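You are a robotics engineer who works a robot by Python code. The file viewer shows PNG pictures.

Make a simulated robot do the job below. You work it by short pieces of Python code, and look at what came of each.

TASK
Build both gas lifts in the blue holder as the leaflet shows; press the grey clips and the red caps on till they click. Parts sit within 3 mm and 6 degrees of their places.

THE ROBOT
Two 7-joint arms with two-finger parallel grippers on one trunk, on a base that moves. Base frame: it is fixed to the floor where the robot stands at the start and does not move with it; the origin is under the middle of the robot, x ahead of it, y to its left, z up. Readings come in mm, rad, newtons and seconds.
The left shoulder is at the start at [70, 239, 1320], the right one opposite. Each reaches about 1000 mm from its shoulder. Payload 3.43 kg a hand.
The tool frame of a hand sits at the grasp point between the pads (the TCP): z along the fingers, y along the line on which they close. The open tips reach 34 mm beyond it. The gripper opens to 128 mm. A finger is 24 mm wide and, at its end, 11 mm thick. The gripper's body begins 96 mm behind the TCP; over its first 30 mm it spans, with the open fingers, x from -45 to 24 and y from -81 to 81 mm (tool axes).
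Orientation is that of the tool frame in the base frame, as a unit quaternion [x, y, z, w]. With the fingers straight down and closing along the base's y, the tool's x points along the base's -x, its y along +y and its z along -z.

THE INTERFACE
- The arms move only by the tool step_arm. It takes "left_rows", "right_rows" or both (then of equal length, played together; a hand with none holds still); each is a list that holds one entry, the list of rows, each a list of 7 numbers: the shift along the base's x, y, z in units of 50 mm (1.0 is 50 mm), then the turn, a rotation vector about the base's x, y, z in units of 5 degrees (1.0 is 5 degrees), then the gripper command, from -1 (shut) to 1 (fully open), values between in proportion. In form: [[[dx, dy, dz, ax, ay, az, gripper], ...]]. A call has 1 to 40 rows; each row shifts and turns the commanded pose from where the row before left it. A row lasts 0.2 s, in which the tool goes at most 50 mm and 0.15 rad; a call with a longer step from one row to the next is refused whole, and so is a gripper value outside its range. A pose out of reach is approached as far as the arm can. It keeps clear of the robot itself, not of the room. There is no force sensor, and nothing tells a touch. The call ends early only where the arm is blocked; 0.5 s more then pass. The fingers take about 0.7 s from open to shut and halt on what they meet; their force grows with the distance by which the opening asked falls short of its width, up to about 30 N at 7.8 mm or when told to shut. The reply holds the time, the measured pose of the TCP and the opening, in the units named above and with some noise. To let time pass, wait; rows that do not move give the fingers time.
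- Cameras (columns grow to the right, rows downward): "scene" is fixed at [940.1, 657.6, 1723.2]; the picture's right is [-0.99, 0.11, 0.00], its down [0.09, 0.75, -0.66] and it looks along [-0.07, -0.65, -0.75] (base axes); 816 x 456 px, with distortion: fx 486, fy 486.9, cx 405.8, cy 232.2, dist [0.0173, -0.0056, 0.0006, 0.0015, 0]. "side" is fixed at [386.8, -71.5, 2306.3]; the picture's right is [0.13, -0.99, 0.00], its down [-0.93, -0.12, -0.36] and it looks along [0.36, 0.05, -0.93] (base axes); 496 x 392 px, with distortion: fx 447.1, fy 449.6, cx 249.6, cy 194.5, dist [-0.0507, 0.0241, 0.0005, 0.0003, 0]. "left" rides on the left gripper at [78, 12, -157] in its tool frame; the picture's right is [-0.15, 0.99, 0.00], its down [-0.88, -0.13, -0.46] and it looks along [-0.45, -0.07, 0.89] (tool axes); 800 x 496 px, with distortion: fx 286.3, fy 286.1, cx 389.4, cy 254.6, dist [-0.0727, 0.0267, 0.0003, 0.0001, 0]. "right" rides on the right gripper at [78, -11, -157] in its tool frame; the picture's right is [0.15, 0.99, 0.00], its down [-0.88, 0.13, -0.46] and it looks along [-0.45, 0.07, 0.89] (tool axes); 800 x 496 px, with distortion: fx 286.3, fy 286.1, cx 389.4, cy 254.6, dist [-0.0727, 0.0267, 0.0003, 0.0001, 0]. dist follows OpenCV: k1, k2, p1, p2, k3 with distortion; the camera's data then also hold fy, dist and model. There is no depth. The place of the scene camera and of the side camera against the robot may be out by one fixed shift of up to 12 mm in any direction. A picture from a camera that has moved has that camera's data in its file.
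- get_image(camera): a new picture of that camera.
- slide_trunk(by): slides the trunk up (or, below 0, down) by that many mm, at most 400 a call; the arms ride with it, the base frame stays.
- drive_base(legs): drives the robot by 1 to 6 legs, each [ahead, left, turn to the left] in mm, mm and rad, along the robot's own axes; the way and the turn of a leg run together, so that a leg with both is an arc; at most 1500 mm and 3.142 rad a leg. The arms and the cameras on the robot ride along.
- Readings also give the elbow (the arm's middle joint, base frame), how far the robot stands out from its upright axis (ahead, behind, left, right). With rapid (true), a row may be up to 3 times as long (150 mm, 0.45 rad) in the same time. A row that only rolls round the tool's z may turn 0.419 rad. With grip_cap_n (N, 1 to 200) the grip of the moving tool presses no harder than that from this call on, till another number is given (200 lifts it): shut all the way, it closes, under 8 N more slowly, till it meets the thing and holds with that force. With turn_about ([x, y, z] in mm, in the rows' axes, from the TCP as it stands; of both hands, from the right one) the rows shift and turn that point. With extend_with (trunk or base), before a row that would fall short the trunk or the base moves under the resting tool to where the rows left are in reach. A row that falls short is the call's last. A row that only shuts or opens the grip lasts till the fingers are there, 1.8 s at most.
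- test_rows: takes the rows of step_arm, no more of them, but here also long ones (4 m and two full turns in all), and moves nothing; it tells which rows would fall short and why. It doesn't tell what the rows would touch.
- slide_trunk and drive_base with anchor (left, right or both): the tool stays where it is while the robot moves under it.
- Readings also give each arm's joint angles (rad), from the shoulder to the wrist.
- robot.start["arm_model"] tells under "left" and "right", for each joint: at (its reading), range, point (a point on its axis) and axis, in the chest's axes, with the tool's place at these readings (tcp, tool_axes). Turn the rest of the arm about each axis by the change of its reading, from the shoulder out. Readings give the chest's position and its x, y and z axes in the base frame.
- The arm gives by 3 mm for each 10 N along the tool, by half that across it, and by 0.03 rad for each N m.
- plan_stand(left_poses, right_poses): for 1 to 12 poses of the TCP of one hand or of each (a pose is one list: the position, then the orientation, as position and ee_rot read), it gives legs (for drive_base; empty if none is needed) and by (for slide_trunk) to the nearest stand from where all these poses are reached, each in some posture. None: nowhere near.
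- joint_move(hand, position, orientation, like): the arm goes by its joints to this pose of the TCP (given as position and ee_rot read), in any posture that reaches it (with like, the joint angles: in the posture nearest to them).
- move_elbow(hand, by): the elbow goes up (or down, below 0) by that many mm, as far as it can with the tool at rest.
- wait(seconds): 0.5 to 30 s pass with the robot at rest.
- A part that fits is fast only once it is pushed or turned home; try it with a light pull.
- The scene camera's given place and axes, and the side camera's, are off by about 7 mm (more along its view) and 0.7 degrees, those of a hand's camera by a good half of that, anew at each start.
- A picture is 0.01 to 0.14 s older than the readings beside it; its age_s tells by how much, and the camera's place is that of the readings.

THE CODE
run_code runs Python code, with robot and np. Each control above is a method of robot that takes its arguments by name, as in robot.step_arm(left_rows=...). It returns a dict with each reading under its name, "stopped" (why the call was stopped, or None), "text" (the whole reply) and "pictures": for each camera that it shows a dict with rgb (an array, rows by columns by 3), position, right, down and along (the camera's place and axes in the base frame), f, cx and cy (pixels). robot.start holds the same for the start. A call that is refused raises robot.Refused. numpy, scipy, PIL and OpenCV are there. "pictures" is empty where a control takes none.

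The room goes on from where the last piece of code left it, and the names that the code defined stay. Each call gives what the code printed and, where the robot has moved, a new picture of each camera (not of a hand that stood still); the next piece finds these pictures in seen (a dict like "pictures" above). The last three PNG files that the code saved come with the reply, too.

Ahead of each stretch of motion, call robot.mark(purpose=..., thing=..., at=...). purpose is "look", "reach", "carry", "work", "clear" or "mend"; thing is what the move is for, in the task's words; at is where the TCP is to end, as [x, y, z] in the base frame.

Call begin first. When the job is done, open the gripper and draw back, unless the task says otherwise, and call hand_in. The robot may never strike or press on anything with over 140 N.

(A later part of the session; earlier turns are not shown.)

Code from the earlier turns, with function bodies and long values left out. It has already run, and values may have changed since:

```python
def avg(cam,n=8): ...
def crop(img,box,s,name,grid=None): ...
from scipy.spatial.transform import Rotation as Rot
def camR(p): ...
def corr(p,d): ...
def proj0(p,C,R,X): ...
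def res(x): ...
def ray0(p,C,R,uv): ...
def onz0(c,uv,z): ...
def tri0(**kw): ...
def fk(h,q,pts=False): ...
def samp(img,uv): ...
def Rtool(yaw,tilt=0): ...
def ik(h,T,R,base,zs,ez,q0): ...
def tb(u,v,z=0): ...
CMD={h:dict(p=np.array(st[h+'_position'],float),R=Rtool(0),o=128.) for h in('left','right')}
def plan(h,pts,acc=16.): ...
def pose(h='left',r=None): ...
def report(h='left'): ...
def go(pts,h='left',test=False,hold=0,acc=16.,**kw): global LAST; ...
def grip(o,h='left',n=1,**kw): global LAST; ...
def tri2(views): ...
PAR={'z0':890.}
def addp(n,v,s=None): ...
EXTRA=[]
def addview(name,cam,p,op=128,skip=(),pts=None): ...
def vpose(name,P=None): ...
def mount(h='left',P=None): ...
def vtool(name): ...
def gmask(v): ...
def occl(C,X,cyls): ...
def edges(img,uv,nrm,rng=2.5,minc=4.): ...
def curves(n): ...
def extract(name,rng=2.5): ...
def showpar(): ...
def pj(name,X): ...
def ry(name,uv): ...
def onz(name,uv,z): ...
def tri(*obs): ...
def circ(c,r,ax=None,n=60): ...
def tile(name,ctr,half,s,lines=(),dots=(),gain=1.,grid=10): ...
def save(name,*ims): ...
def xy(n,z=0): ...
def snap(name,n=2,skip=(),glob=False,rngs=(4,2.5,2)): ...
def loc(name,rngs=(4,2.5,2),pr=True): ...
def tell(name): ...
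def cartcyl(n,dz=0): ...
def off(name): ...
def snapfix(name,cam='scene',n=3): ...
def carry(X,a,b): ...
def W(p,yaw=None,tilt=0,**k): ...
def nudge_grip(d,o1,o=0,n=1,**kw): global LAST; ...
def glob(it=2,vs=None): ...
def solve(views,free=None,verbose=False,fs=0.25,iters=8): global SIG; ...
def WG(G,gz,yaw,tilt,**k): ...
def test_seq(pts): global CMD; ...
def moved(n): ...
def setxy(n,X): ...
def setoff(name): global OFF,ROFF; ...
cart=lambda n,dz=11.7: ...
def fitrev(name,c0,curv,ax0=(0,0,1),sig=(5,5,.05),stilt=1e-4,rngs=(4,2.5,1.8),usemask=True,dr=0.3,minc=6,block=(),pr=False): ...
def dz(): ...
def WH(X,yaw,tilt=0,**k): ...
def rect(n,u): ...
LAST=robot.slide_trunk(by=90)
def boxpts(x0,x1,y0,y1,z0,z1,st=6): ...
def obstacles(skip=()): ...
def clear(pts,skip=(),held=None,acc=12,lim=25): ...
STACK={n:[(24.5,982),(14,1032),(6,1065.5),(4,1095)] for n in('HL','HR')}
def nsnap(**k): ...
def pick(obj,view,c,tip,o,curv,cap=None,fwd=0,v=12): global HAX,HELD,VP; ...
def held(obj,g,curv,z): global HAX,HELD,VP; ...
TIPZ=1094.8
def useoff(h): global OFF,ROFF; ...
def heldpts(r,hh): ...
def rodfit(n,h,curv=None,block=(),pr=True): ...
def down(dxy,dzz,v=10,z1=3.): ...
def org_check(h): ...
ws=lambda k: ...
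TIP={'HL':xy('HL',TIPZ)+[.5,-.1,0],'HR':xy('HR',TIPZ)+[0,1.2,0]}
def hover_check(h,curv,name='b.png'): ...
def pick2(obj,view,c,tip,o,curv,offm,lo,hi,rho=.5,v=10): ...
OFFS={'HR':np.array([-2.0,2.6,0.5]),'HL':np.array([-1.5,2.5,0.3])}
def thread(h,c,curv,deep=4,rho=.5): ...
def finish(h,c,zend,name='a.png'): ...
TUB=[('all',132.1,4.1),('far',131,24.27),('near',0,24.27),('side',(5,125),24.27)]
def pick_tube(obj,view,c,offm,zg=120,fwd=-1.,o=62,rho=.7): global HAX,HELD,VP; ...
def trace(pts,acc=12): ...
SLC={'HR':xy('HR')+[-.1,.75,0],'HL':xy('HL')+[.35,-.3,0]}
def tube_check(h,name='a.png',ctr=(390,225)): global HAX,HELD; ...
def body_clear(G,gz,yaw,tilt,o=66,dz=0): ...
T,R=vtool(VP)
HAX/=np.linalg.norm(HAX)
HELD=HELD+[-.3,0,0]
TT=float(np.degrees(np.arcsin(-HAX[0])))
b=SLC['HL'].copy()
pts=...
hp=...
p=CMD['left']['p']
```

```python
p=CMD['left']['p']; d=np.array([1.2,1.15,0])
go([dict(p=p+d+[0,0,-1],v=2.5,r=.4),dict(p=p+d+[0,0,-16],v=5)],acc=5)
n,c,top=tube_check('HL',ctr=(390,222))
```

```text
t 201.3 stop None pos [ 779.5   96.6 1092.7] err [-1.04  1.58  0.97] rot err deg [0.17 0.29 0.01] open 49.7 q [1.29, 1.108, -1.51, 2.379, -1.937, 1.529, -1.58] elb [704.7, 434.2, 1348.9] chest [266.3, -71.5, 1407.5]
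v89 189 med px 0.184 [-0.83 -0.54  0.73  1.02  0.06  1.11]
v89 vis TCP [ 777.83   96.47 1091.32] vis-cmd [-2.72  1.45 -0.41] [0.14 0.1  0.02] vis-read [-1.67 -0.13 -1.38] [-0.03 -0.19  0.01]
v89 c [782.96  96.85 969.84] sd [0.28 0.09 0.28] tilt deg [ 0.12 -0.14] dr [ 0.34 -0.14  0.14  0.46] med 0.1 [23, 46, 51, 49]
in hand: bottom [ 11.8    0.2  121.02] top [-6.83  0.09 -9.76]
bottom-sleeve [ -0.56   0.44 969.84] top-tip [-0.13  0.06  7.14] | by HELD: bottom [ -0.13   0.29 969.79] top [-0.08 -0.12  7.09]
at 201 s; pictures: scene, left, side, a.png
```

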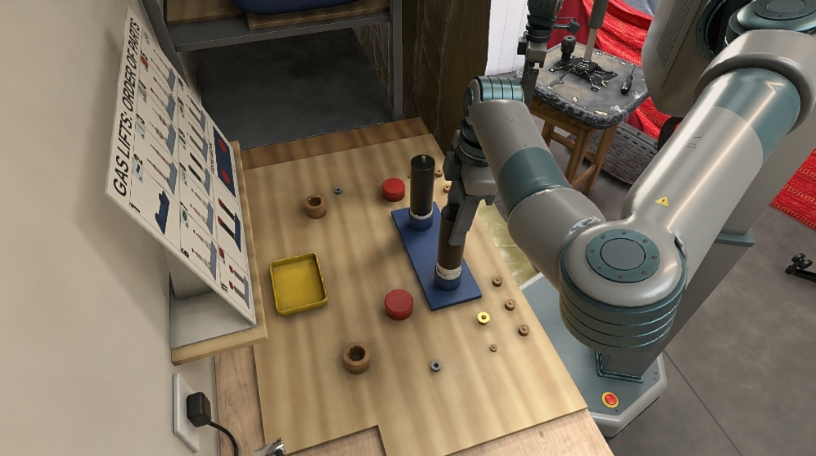

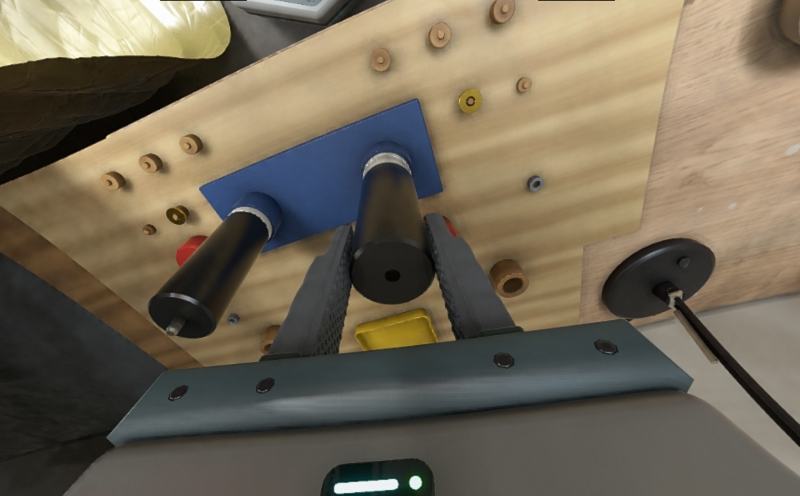

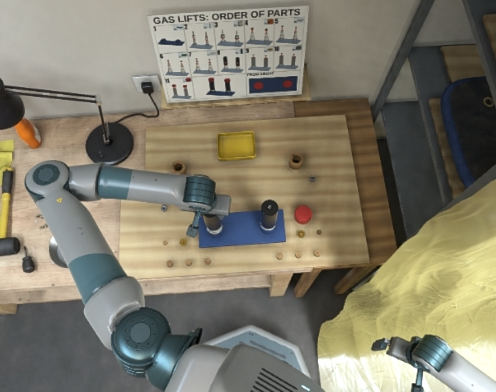

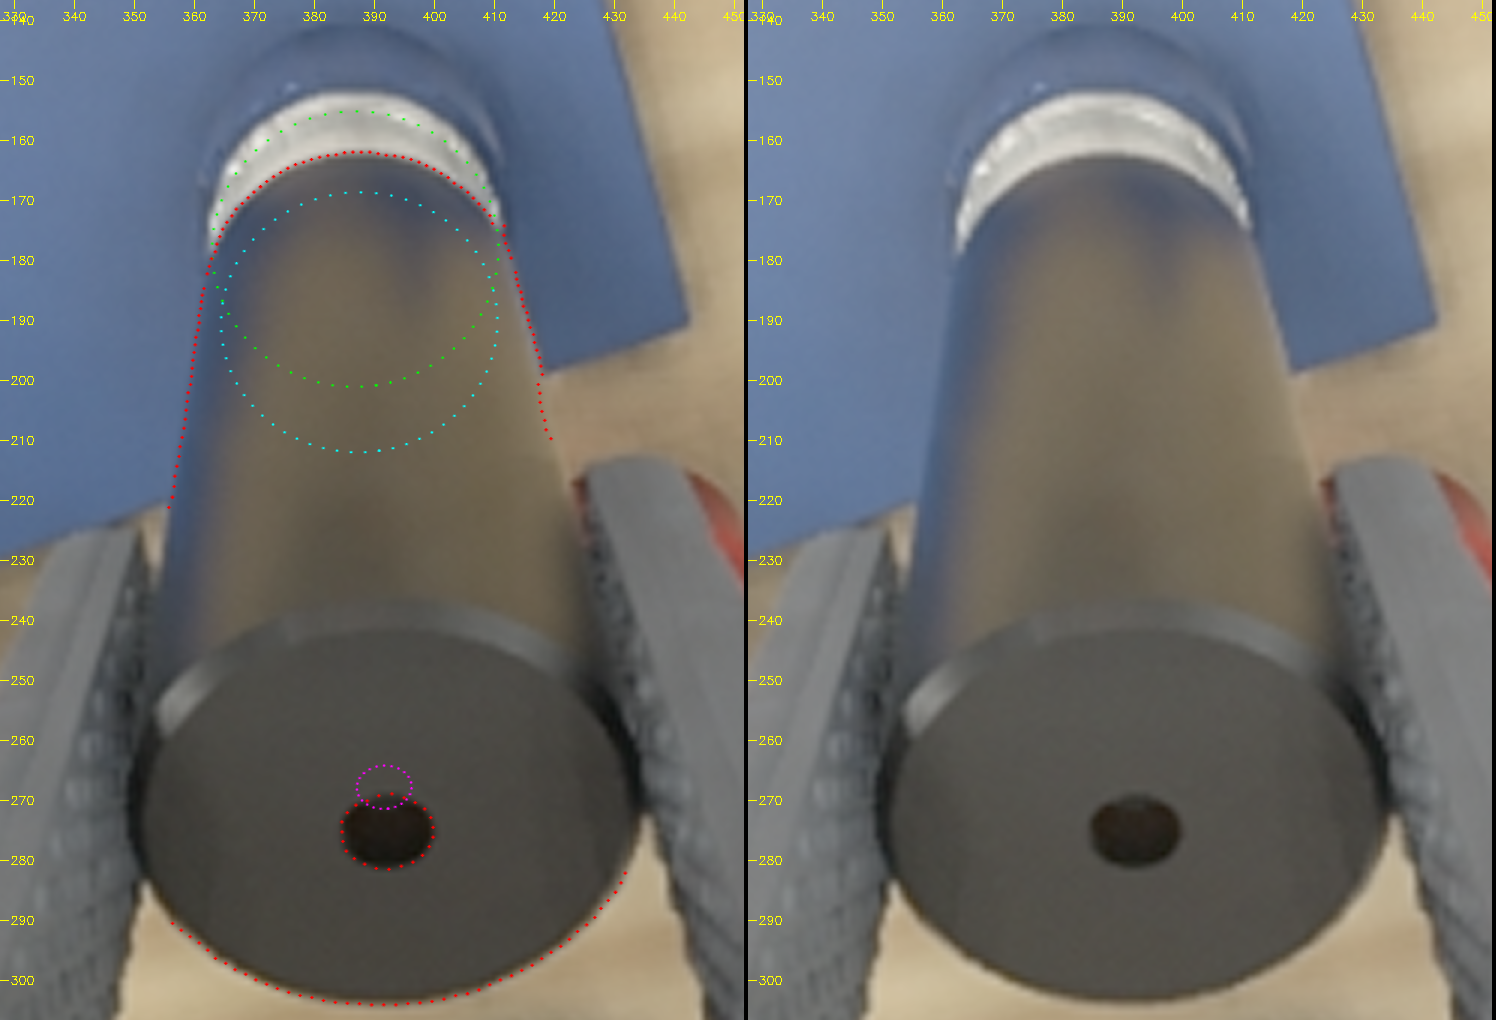

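```python
p=CMD['left']['p']
go([dict(p=p+[-.2,-.15,-9],v=4)],acc=5)
n,c,top=tube_check('HL',ctr=(390,222),name='b.png')
if top[2]<TIPZ+.3:
    p=CMD['left']['p']; go([dict(p=p+[0,0,1080.6-top[2]-1.2+.5*(off(n)[2]+.4)],v=5)],acc=5)
    n,c,top=tube_check('HL',ctr=(390,222))
```

```text
t 202.3 stop None pos [ 777.5   96.6 1081.3] err [-2.84  1.73 -1.43] rot err deg [0.17 0.29 0.01] open 49.7 q [1.26, 1.107, -1.527, 2.365, -1.976, 1.504, -1.581] elb [705.8, 427.6, 1350.4] chest [267.0, -71.6, 1414.4]
v90 189 med px 0.167 [ 0.26  0.27  1.78 -0.4   1.52 -1.16]
v90 vis TCP [ 778.54   96.56 1081.84] vis-cmd [-1.81  1.69 -0.89] [0.19 0.1  0.06] vis-read [ 1.04 -0.04  0.54] [ 0.02 -0.19  0.05]
v90 c [783.65  97.08 960.38] sd [0.28 0.1  0.28] tilt deg [-0.02 -0.18] dr [-0.12  0.07  0.11  0.43] med 0.12 [21, 46, 51, 49]
in hand: bottom [ 11.81   0.22 120.99] top [-6.5   0.14 -9.83]
bottom-sleeve [  0.13   0.66 960.38] top-tip [ 0.24  0.2  -2.32] | by HELD: bottom [  0.58   0.49 960.31] top [ 0.63 -0.03 -2.39]
t 203.6 stop None pos [ 777.9   96.3 1070.3] err [-2.44  1.43  0.89] rot err deg [0.17 0.17 0.01] open 49.7 q [1.236, 1.101, -1.538, 2.356, -2.009, 1.489, -1.58] elb [706.1, 431.1, 1343.4] chest [266.7, -71.6, 1414.5]
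v91 189 med px 0.175 [-0.27 -0.22  0.12  0.59 -0.08  0.13]
v91 vis TCP [ 777.87   96.25 1069.25] vis-cmd [-2.48  1.38 -0.16] [0.12 0.08 0.01] vis-read [-0.03 -0.05 -1.05] [-0.05 -0.09 -0.  ]
v91 c [782.94  96.58 947.78] sd [0.28 0.09 0.28] tilt deg [ 0.05 -0.04] dr [-0.04 -0.02 -0.02  0.45] med 0.12 [16, 46, 51, 49]
in hand: bottom [ 11.89   0.18 120.98] top [-6.63  0.26 -9.81]
bottom-sleeve [ -0.57   0.16 947.78] top-tip [ -0.31   0.03 -14.92] | by HELD: bottom [ -0.05   0.03 947.72] top [ -0.04  -0.33 -14.98]
at 204 s; pictures: scene, left, side, b.png, a.png
```

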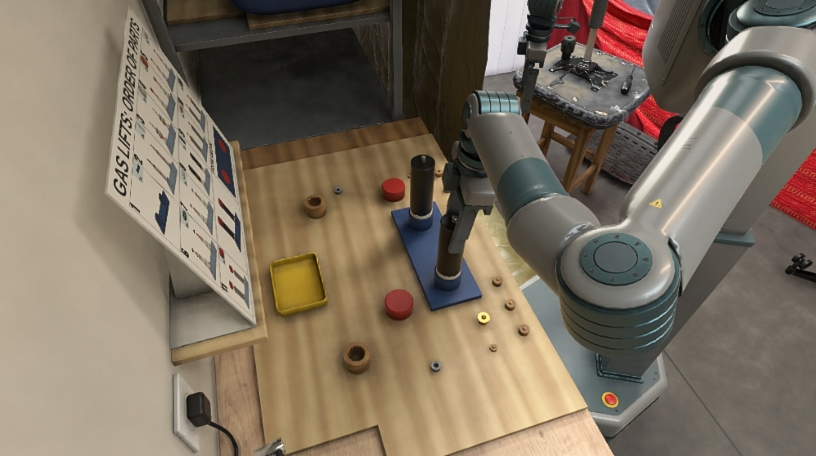

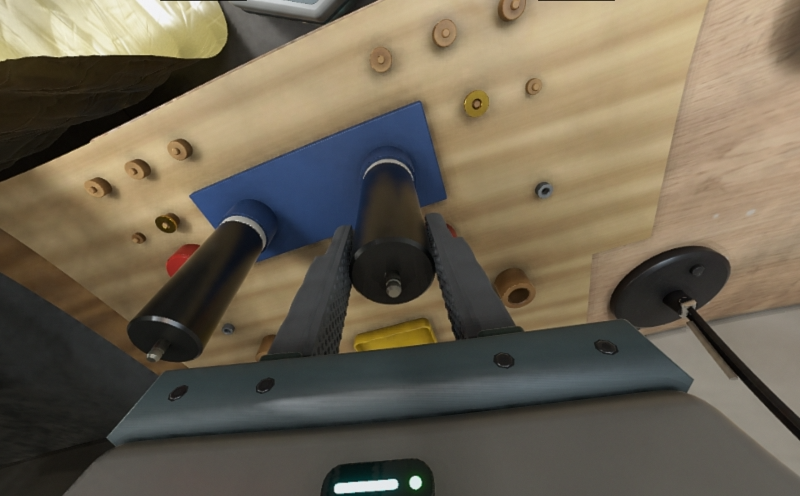

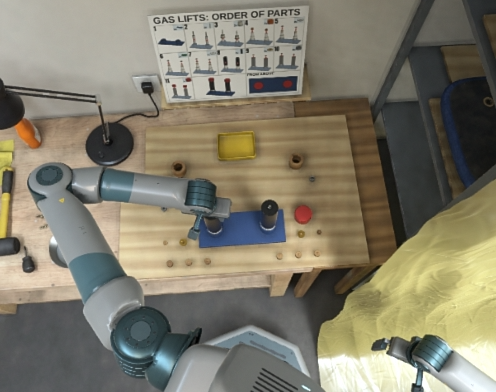

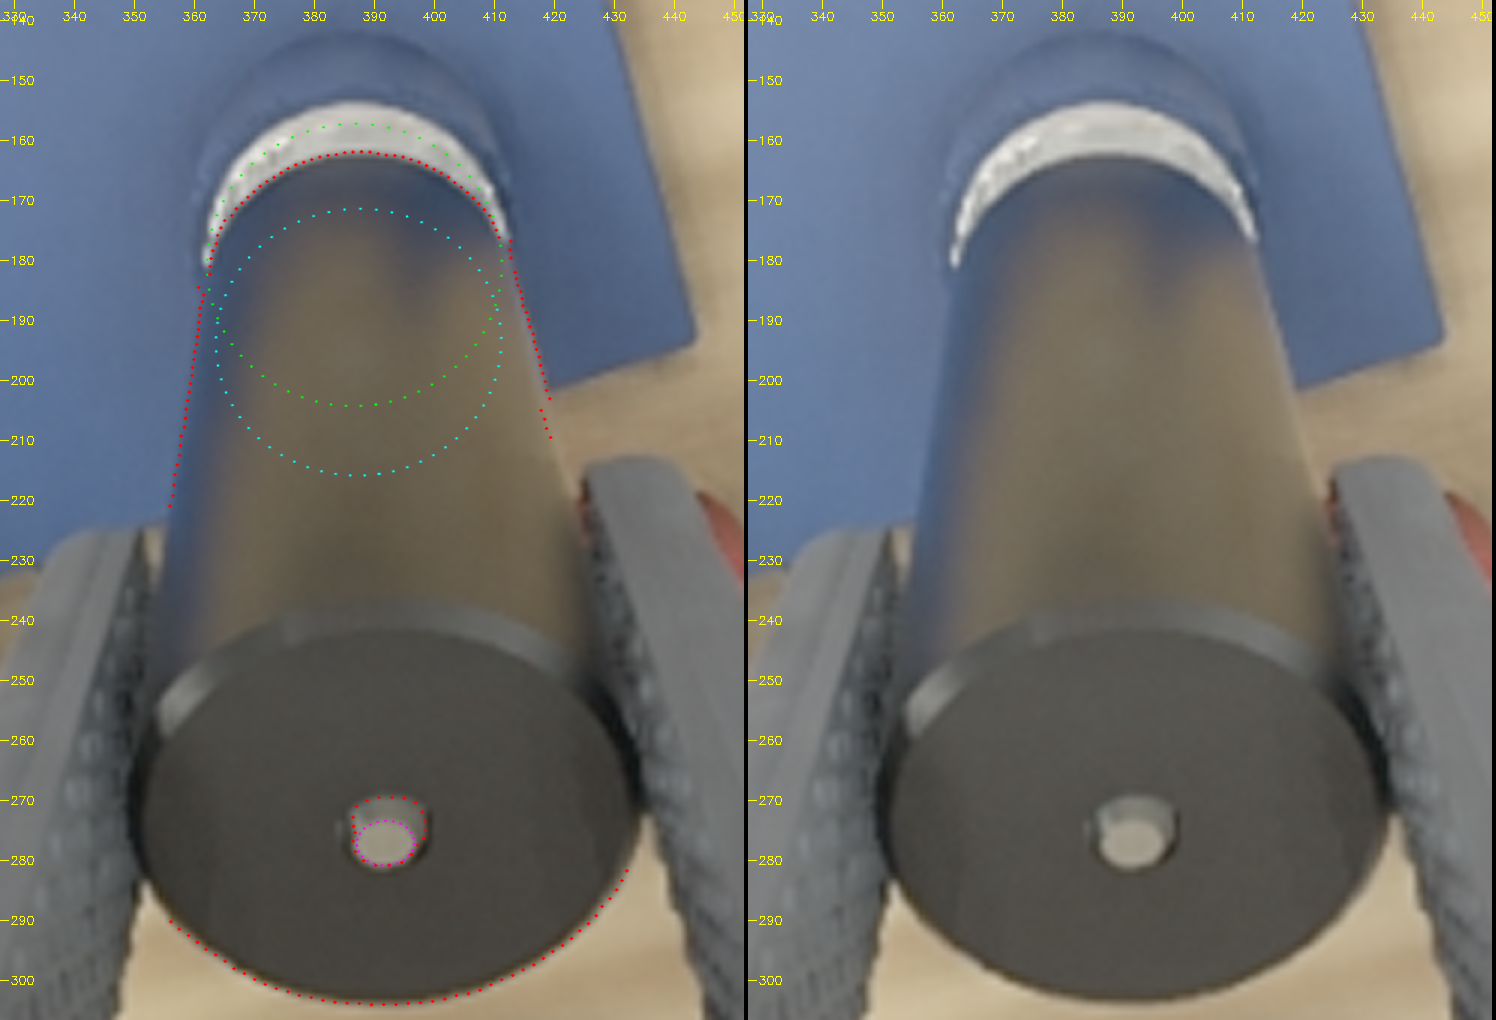

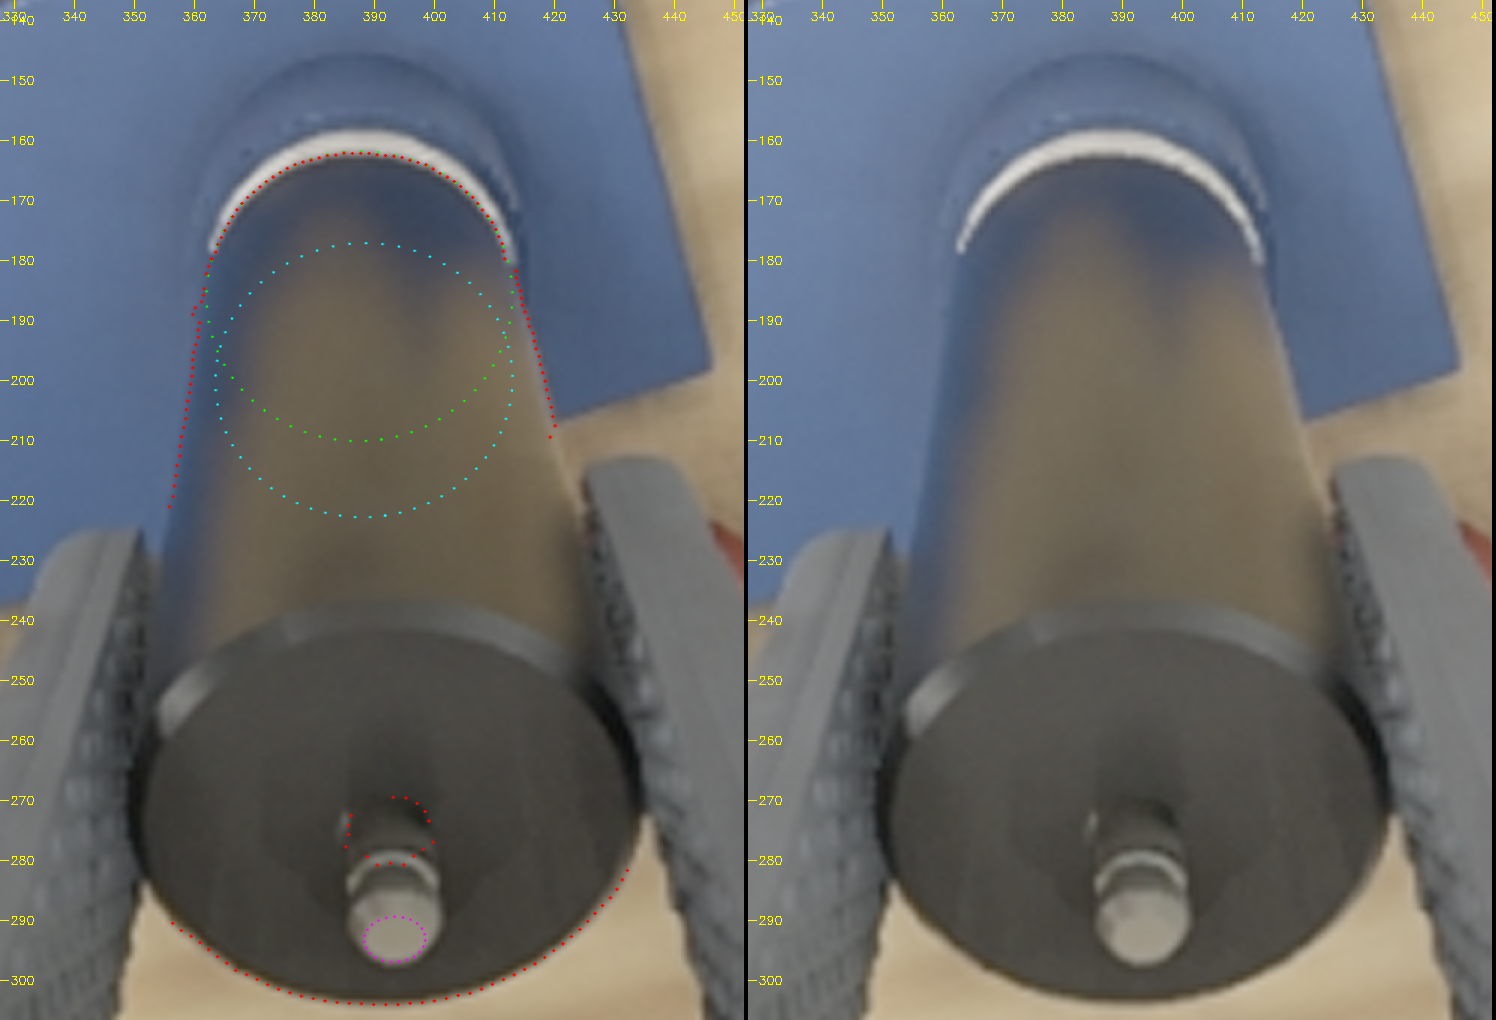

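```python
STACK['HL']=[(25,1081),(4,1095)]
EXTRA.append((PAR['HL_x']+.2,PAR['HL_y']-.3,26.5,940,1083))
for v in('v88','v89','v90','v91'):
    c_,a_,d_=fitrev(v,SLC['HR']+[0,0,948.5],[('far',131,24.4),('side',(5,125),24.6)],stilt=.003,sig=(1,1,2),dr=.15,rngs=(2.5,2,1.5)); print(v,c_+132.1*a_-xy('HR'))
OFF=np.array([-2,1.5,-.3]); ROFF=Rot.from_rotvec(np.radians([.05,.2,.15])).as_matrix()
p=CMD['left']['p']; s=xy('bL',962); YB=-35
pts=[dict(p=p+[-52,2,4],v=24,r=25),W(s+[-8,-8,75],YB,0,v=36,r=35,o=50),W(s+[0,0,18],YB,v=28,r=14,o=44),W(s,YB,v=14)]
o_=CMD['left']['o']; CMD['left']['o']=66; LAST['left_opening']=66
clear(pts+[W(s-[0,0,28],YB,v=12)],skip=('bL',),lim=35); go(pts,acc=12,test=True); CMD['left']['o']=o_; LAST['left_opening']=49.7
print(trace(pts).round(0))
```

```text
v88 [   0.46   -0.18 1080.33]
v89 [   0.13    0.14 1080.37]
v90 [   0.04    0.08 1080.62]
v91 [   0.19    0.28 1080.48]
16 rows; clearances {('fing', 'HL0'): (7.2, 1), ('fing', 'HL1'): (28.2, 1), ('body', 'HL0'): (29.8, 12)}
14 every row is in reach
[[ 772.   97. 1070.]
 [ 755.   97. 1071.]
 [ 734.  103. 1071.]
 [ 727.  110. 1068.]
 [ 725.  122. 1063.]
 [ 724.  136. 1057.]
 [ 723.  149. 1052.]
 [ 722.  162. 1046.]
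 [ 722.  173. 1038.]
 [ 722.  183. 1026.]
 [ 726.  190. 1001.]
 [ 728.  192.  981.]
 [ 728.  193.  968.]
 [ 729.  193.  962.]]
at 204 s; pictures: scene, side
```

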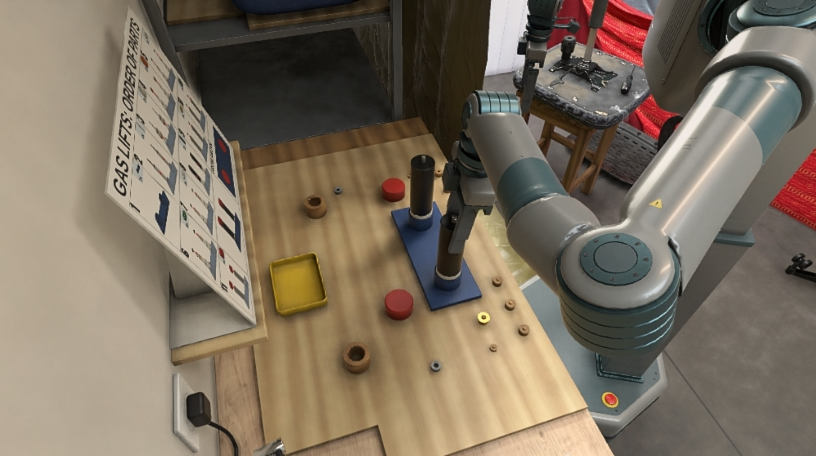

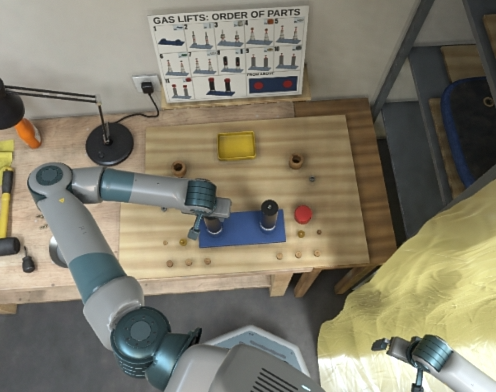

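```python
robot.mark(purpose='clear',thing='black tube (left lift)',at=[float(x) for x in p+OFF+[-55,2,4]])
grip(66)
n=nsnap(); c_,a_,d=fitrev(n,SLC['HL']+[0,0,948],TUB[1:],stilt=.004,sig=(2,2,.5),rngs=(2.5,2,1.5),pr=True); print(c_+132.1*a_-xy('HL'))
save('b.png',tile(n,(390,235),(62,80),7,[circ(TIP['HL'],2.7,n=24)],dots=d,gain=1.6))
robot.mark(purpose='reach',thing='brass washer (left lift)',at=[728.5,192.6,935])
pts[0]['p']=p+[-55,2,4]
go(pts,acc=12)
BRS=[('far',2.1,11.9),('near',0,12)]
n=nsnap(); c,a,d=fitrev(n,xy('bL',901.4),BRS,pr=True)
save('a.png',tile(n,(390,215),(50,45),10,dots=d,gain=1.1))
```

```text
t 204.1 stop None pos [ 777.4   95.2 1069.7] err [-2.94  0.33  0.29] rot err deg [0.17 0.29 0.01] open 65.8 q [1.234, 1.1, -1.538, 2.354, -2.009, 1.489, -1.58] elb [706.1, 431.1, 1343.4] chest [266.5, -71.7, 1414.5]
v92 154 med px 0.138 [-0.92 -1.62  0.72  1.86 -0.51 -0.78]
v92 vis TCP [ 777.97   95.79 1068.78] vis-cmd [-2.38  0.92 -0.62] [0.14 0.17 0.  ] vis-read [ 0.57  0.59 -0.92] [-0.03 -0.12 -0.01]
v92 c [782.71  96.42 948.27] sd [0.31 0.09 0.41] tilt deg [-0.01  0.02] dr [ 0.4  -0.06  0.38] med 0.13 [69, 51, 88]
[  -0.49   -0.24 1080.37]
t 207.5 stop None pos [728.5 193.2 961.2] err [-2.01  2.06 -1.1 ] rot err deg [-0.27 -0.06  0.13] open 44.1 q [1.084, 1.299, -1.728, 2.264, -2.107, 1.19, -2.382] elb [636.2, 491.7, 1338.4] chest [265.9, -71.1, 1410.7]
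v93 100 med px 0.197 [ 0.1  -0.81 -0.16  0.97  0.15 -0.1 ]
v93 vis TCP [727.98 194.7  961.81] vis-cmd [-2.52  3.56 -0.49] [-0.11 -0.08  0.11] vis-read [-0.52  1.5   0.61] [ 0.16 -0.02 -0.01]
v93 c [728.88 192.32 901.4 ] sd [0.18 0.16 0.05] tilt deg [ 0. -0.] dr [-0.31 -0.35] med 0.31 [43, 32]
at 208 s; pictures: scene, left, side, b.png, a.png
```

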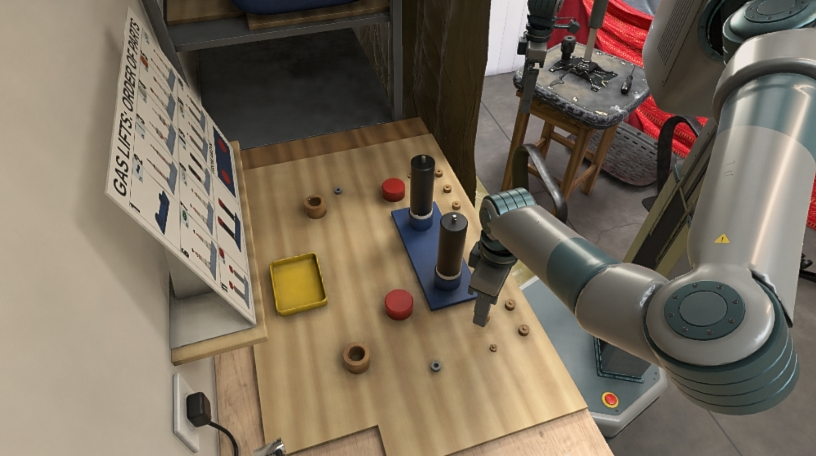

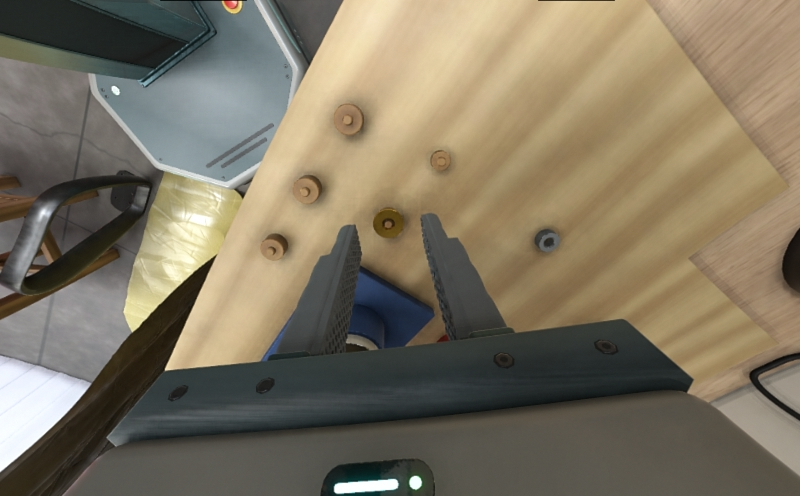

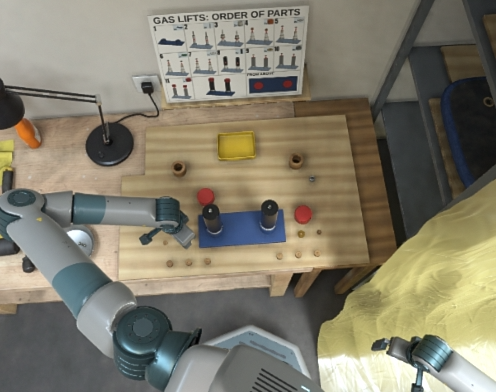

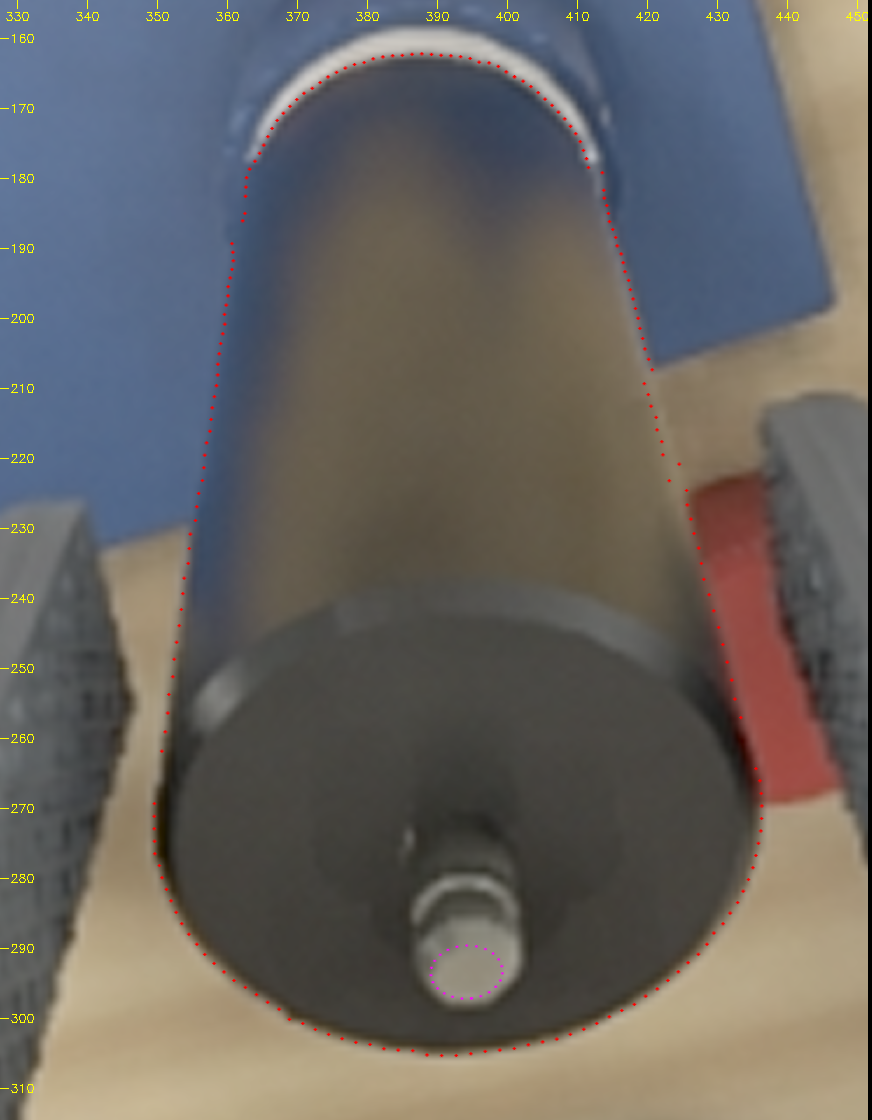

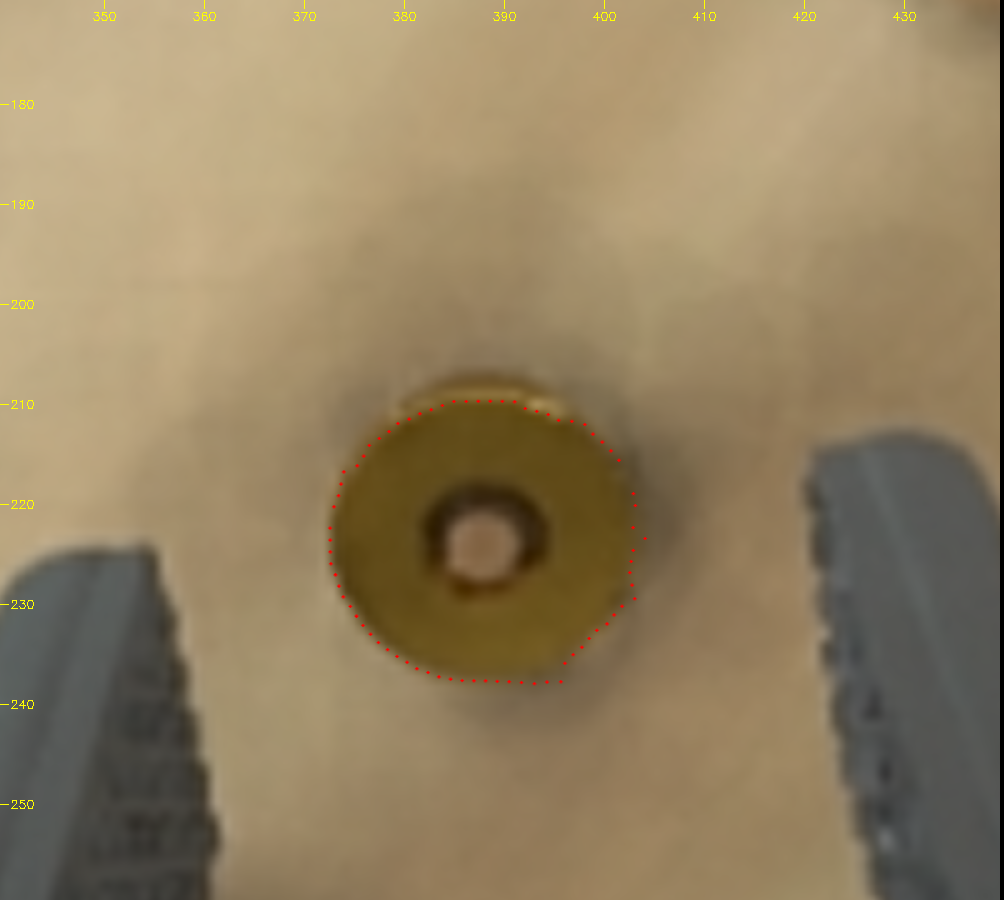

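```python
BRS=[('all',2.1,11.8)]
c,a,d=fitrev(n,xy('bL',901.4),BRS,pr=True)
pick2('bL',n,c,-.6,36,BRS,np.array([-2.2,2.2,-.4]),-3,1.0,v=12)
```

```text
v93 c [728.55 192.45 901.4 ] sd [0.09 0.09 0.05] tilt deg [ 0. -0.] dr [-0.07] med 0.14 [77]
t 209.0 stop None pos [729.  192.8 934.5] err [-1.91  3.23 -0.75] rot err deg [0.02 0.09 0.24] open 36.3 q [1.038, 1.264, -1.742, 2.213, -2.147, 1.148, -2.374] elb [641.6, 483.4, 1324.6] chest [266.0, -71.2, 1410.7]
v94 102 med px 0.217 [ 0.42  0.19  0.3  -0.02 -0.05  0.4 ]
v94 vis TCP [728.4 192.9 935. ] vis-cmd [-2.51  3.33 -0.25] [-0.07  0.14  0.12] vis-read [-0.6  0.1  0.5] [-0.08  0.05 -0.12]
part in tool before closing [-0.28 -0.32 33.6 ]
t 209.6 stop None pos [728.9 192.7 934.7] err [-2.01  3.13 -0.55] rot err deg [-0.06  0.23  0.24] open 22.9 q [1.04, 1.264, -1.742, 2.213, -2.147, 1.15, -2.375] elb [641.6, 483.4, 1324.6] chest [266.0, -71.2, 1410.7]
v95 52 med px 0.181 [ 0.27  0.14  0.16 -0.06  0.15  0.12]
v95 vis TCP [728.2  192.79 935.34] vis-cmd [-2.71  3.22  0.1 ] [-0.06  0.18  0.14] vis-read [-0.7   0.09  0.64] [-0.   -0.05 -0.1 ]
v95 c [728.6  192.32 901.4 ] sd [0.11 0.13 0.05] tilt deg [ 0. -0.] dr [-0.09] med 0.08 [46]
HELD [-0.55 -0.11 33.94]
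at 210 s; pictures: scene, left, side, a.png
```

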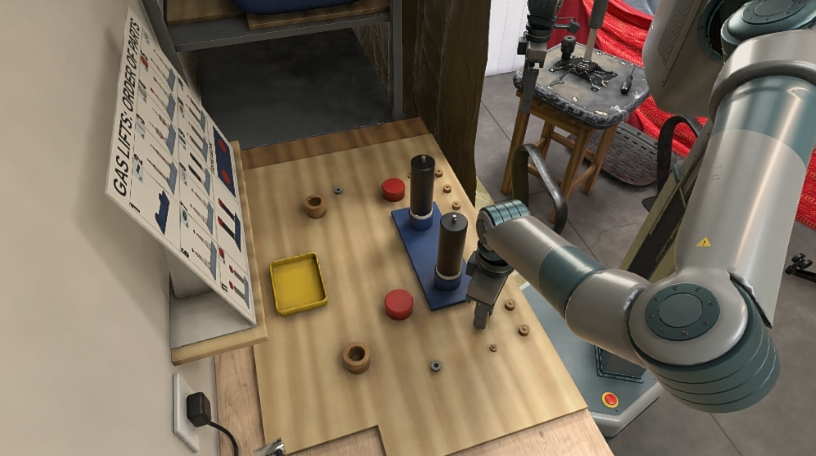

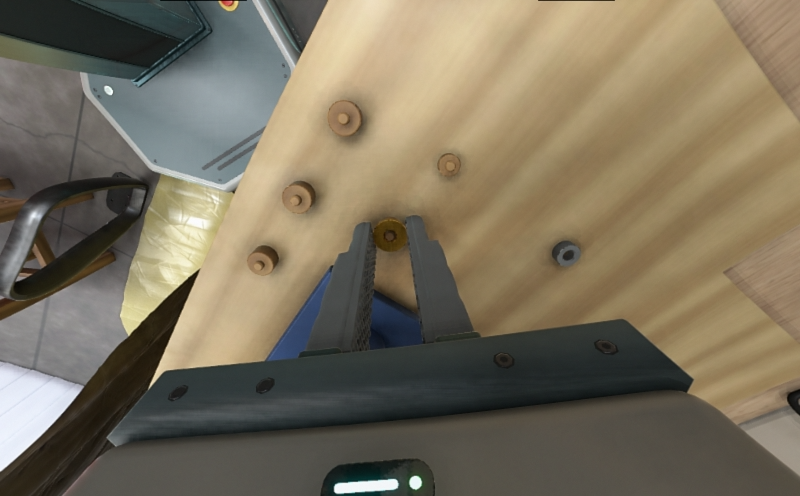

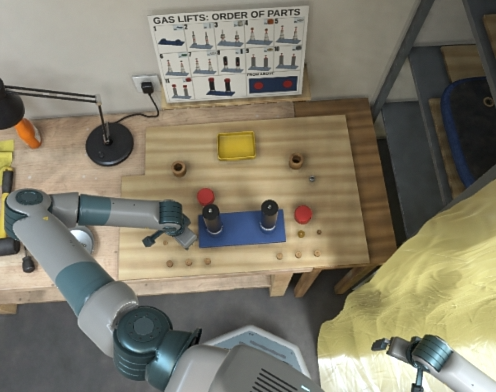

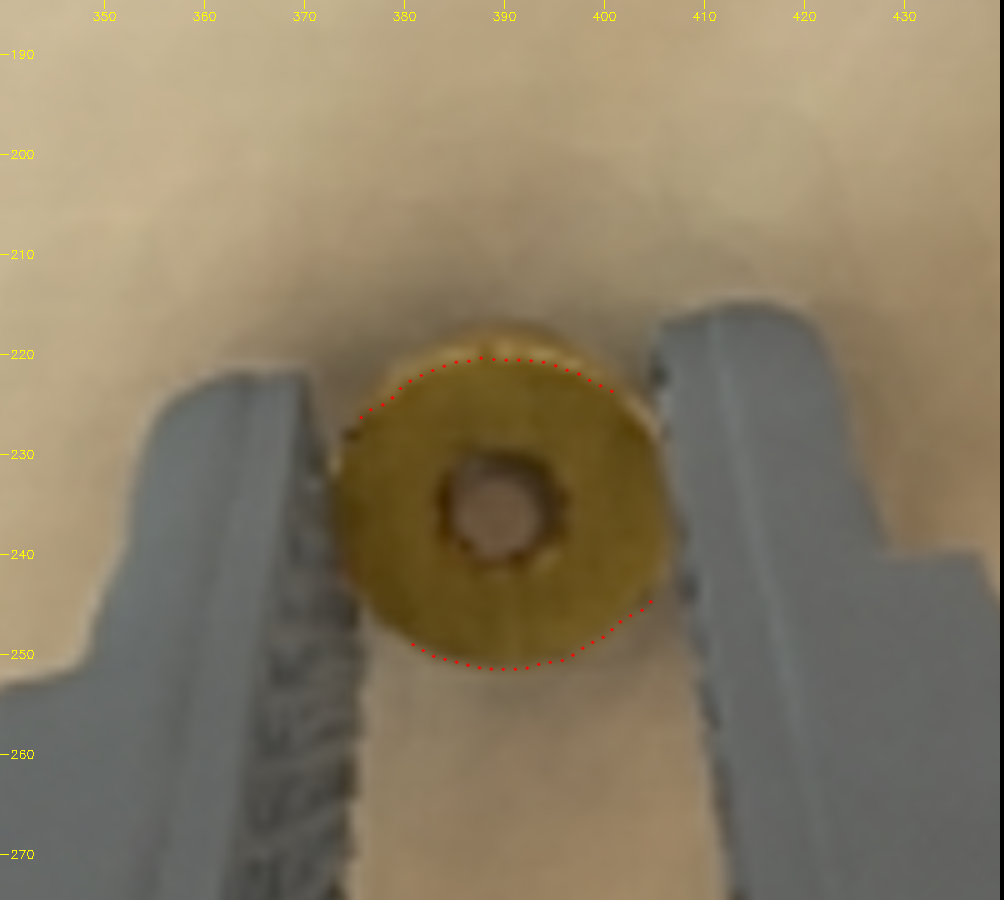

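```python
useoff('HL'); OFF=np.array([-1.7,1.9,0.]); OFFS['HL']=OFF.copy(); t=TIP['HL']; p=CMD['left']['p']
pts=[dict(p=p+[0,0,90],v=28,r=35),WH(t+[-26,42,28],0,v=36,r=22),WH(t+[-1.5,2.5,26],0,v=22,r=12),WH(t+[0,0,4.5],0,v=12)]
clear(pts,held=heldpts(12,2.1),lim=30); rows,_=plan('left',pts,12); txt=robot.test_rows(left_rows=[rows])['text']; print(txt)
def hover_check2(h,curv,name='b.png',hole=4.5):
    n=nsnap(); T,R=vtool(n); c,a,d=fitrev(n,T+R@HELD,curv,dr=.15,rngs=(2.5,2,1.5)); print('held now',R.T@(c-T),'part-socket',c-xy(h))
    print('part-oldtip',c-TIP[h],'by HELD',T+R@HELD-TIP[h])
    tt,_,d2=fitrev(n,TIP[h]-[0,0,14.4],[('far',-1,24.6)],sig=(2,2,.1),dr=.1,rngs=(2.5,2,1.5),block=[(c[0],c[1],13,c[2]-1,c[2]+9)]); print('tube top - tip',tt-TIP[h])
    save(name,tile(n,(390,230),(40,42),12,[circ(TIP[h],2.7,n=24),circ(c,hole,n=24),circ(TIP[h]-[0,0,15.4],24.6,n=80)],dots=np.vstack([d,d2]),gain=1.5),tile(n,(390,232),(16,18),28,gain=1.5,grid=5))
    return n,c
hover_check=hover_check2
```

```text
15 rows; clearances {('body', 'HL0'): (28.2, 3), ('fing', 'HL0'): (14.5, 9), ('held', 'HL0'): (18.3, 15), ('fing', 'HL1'): (7.5, 15), ('held', 'HL1'): (8.8, 15)}
every row is in reach
at 210 s; pictures: scene, side
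```

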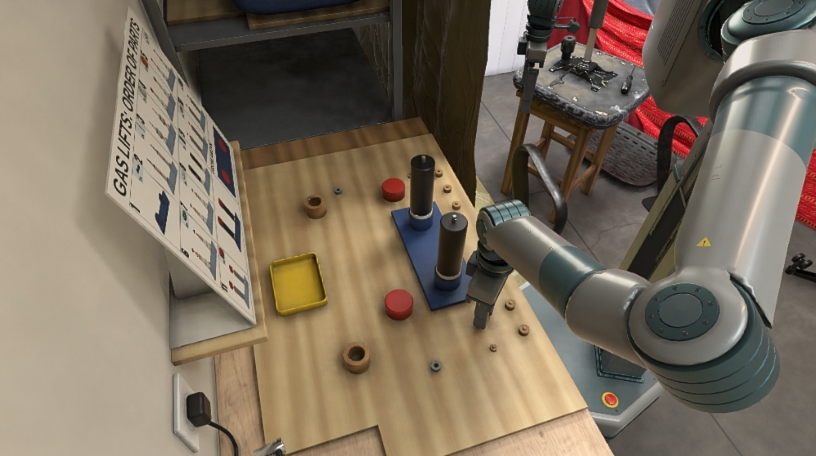

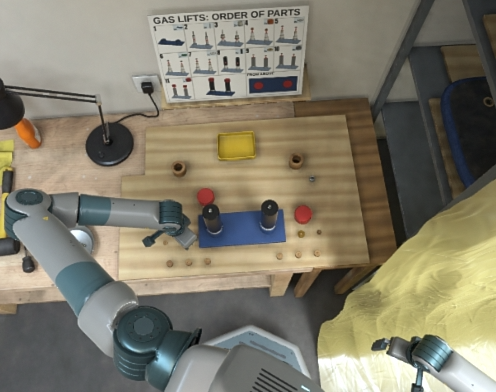

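```python
pts[1]=WH(t+[-31,52,28],0,v=36,r=22)
robot.mark(purpose='carry',thing='brass washer (left lift)',at=[783.0,96.5,1118])
go(pts,acc=12)
n,c=hover_check('HL',BRS)
```

```text
t 213.3 stop None pos [ 780.7   96.3 1133.7] err [-3.82  1.63  0.46] rot err deg [ 0.05 -0.09  0.01] open 22.9 q [1.389, 1.103, -1.478, 2.293, -1.684, 1.569, -1.669] elb [711.8, 427.0, 1373.4] chest [267.1, -72.7, 1411.3]
v96 150 med px 0.160 [ 0.37 -0.59  0.76  1.    0.69 -0.35]
v96 vis TCP [ 781.46   96.34 1133.19] vis-cmd [-3.06  1.67 -0.05] [ 0.07 -0.11  0.05] vis-read [ 0.76  0.04 -0.51] [ 0.02 -0.02  0.04]
held now [-0.27  0.03 33.94] part-socket [  -1.29   -0.33 1099.25]
part-oldtip [-1.49 -0.08  4.45] by HELD [-1.21 -0.22  4.45]
Traceback (most recent call last):
  File "code111", line 4, in <module>
    n,c=hover_check('HL',BRS)
        ~~~~~~~~~~~^^^^^^^^^^
  File "code110", line 7, in hover_check2
    tt,_,d2=fitrev(n,TIP[h]-[0,0,14.4],[('far',-1,24.6)],sig=(2,2,.1),dr=.1,rngs=(2.5,2,1.5),block=[(c[0],c[1],13,c[2]-1,c[2]+9)]); print('tube top - tip',tt-TIP[h])
            ~~~~~~^^^^^^^^^^^^^^^^^^^^^^^^^^^^^^^^^^^^^^^^^^^^^^^^^^^^^^^^^^^^^^^^^^^^^^^^^^^^^^^^^^^^^^^^^^^^^^^^^^^^^^^^^^^^^^^^
  File "code37", line 36, in fitrev
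    wt=.5/.25/np.sqrt(1+(f(x)/(.25 if rng<3 else .7))**2)
                         ~^^^
  File "code37", line 33, in f
    return np.concatenate(o)
           ~~~~~~~~~~~~~~^^^
ValueError: need at least one array to concatenate
at 213 s; pictures: scene, left, side
```

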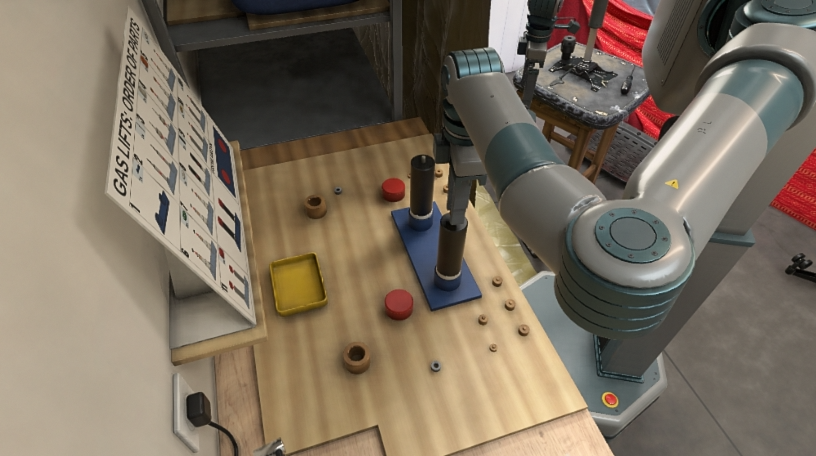

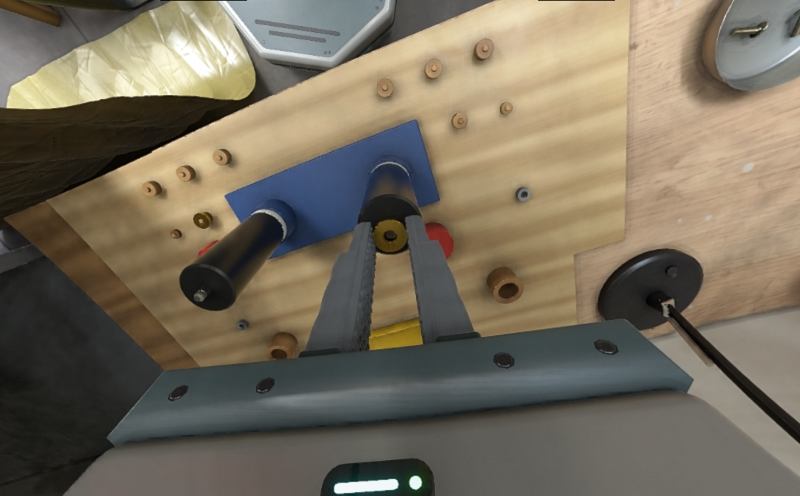

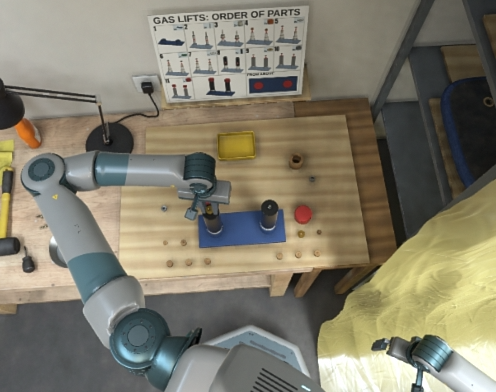

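```python
def hover_check2(h,curv,name='b.png',hole=4.5,n=None):
    n=n or nsnap(); T,R=vtool(n); c,a,d=fitrev(n,T+R@HELD,curv,dr=.15,rngs=(2.5,2,1.5)); print('held now',R.T@(c-T),'part-socket',c-xy(h))
    print('part-oldtip',c-TIP[h],'by HELD',T+R@HELD-TIP[h])
    save(name,tile(n,(390,222),(40,42),12,[circ(TIP[h],2.7,n=24),circ(c,hole,n=24),circ(TIP[h]-[0,0,16.2],24.6,n=80)],dots=d,gain=1.6),tile(n,(390,232),(16,18),28,gain=1.8,grid=5))
    return n,c
hover_check=hover_check2
n,c=hover_check('HL',BRS,n='v96')
```

```text
held now [-0.27  0.03 33.94] part-socket [  -1.29   -0.33 1099.25]
part-oldtip [-1.49 -0.08  4.45] by HELD [-1.21 -0.22  4.45]
at 213 s; pictures: b.png
```

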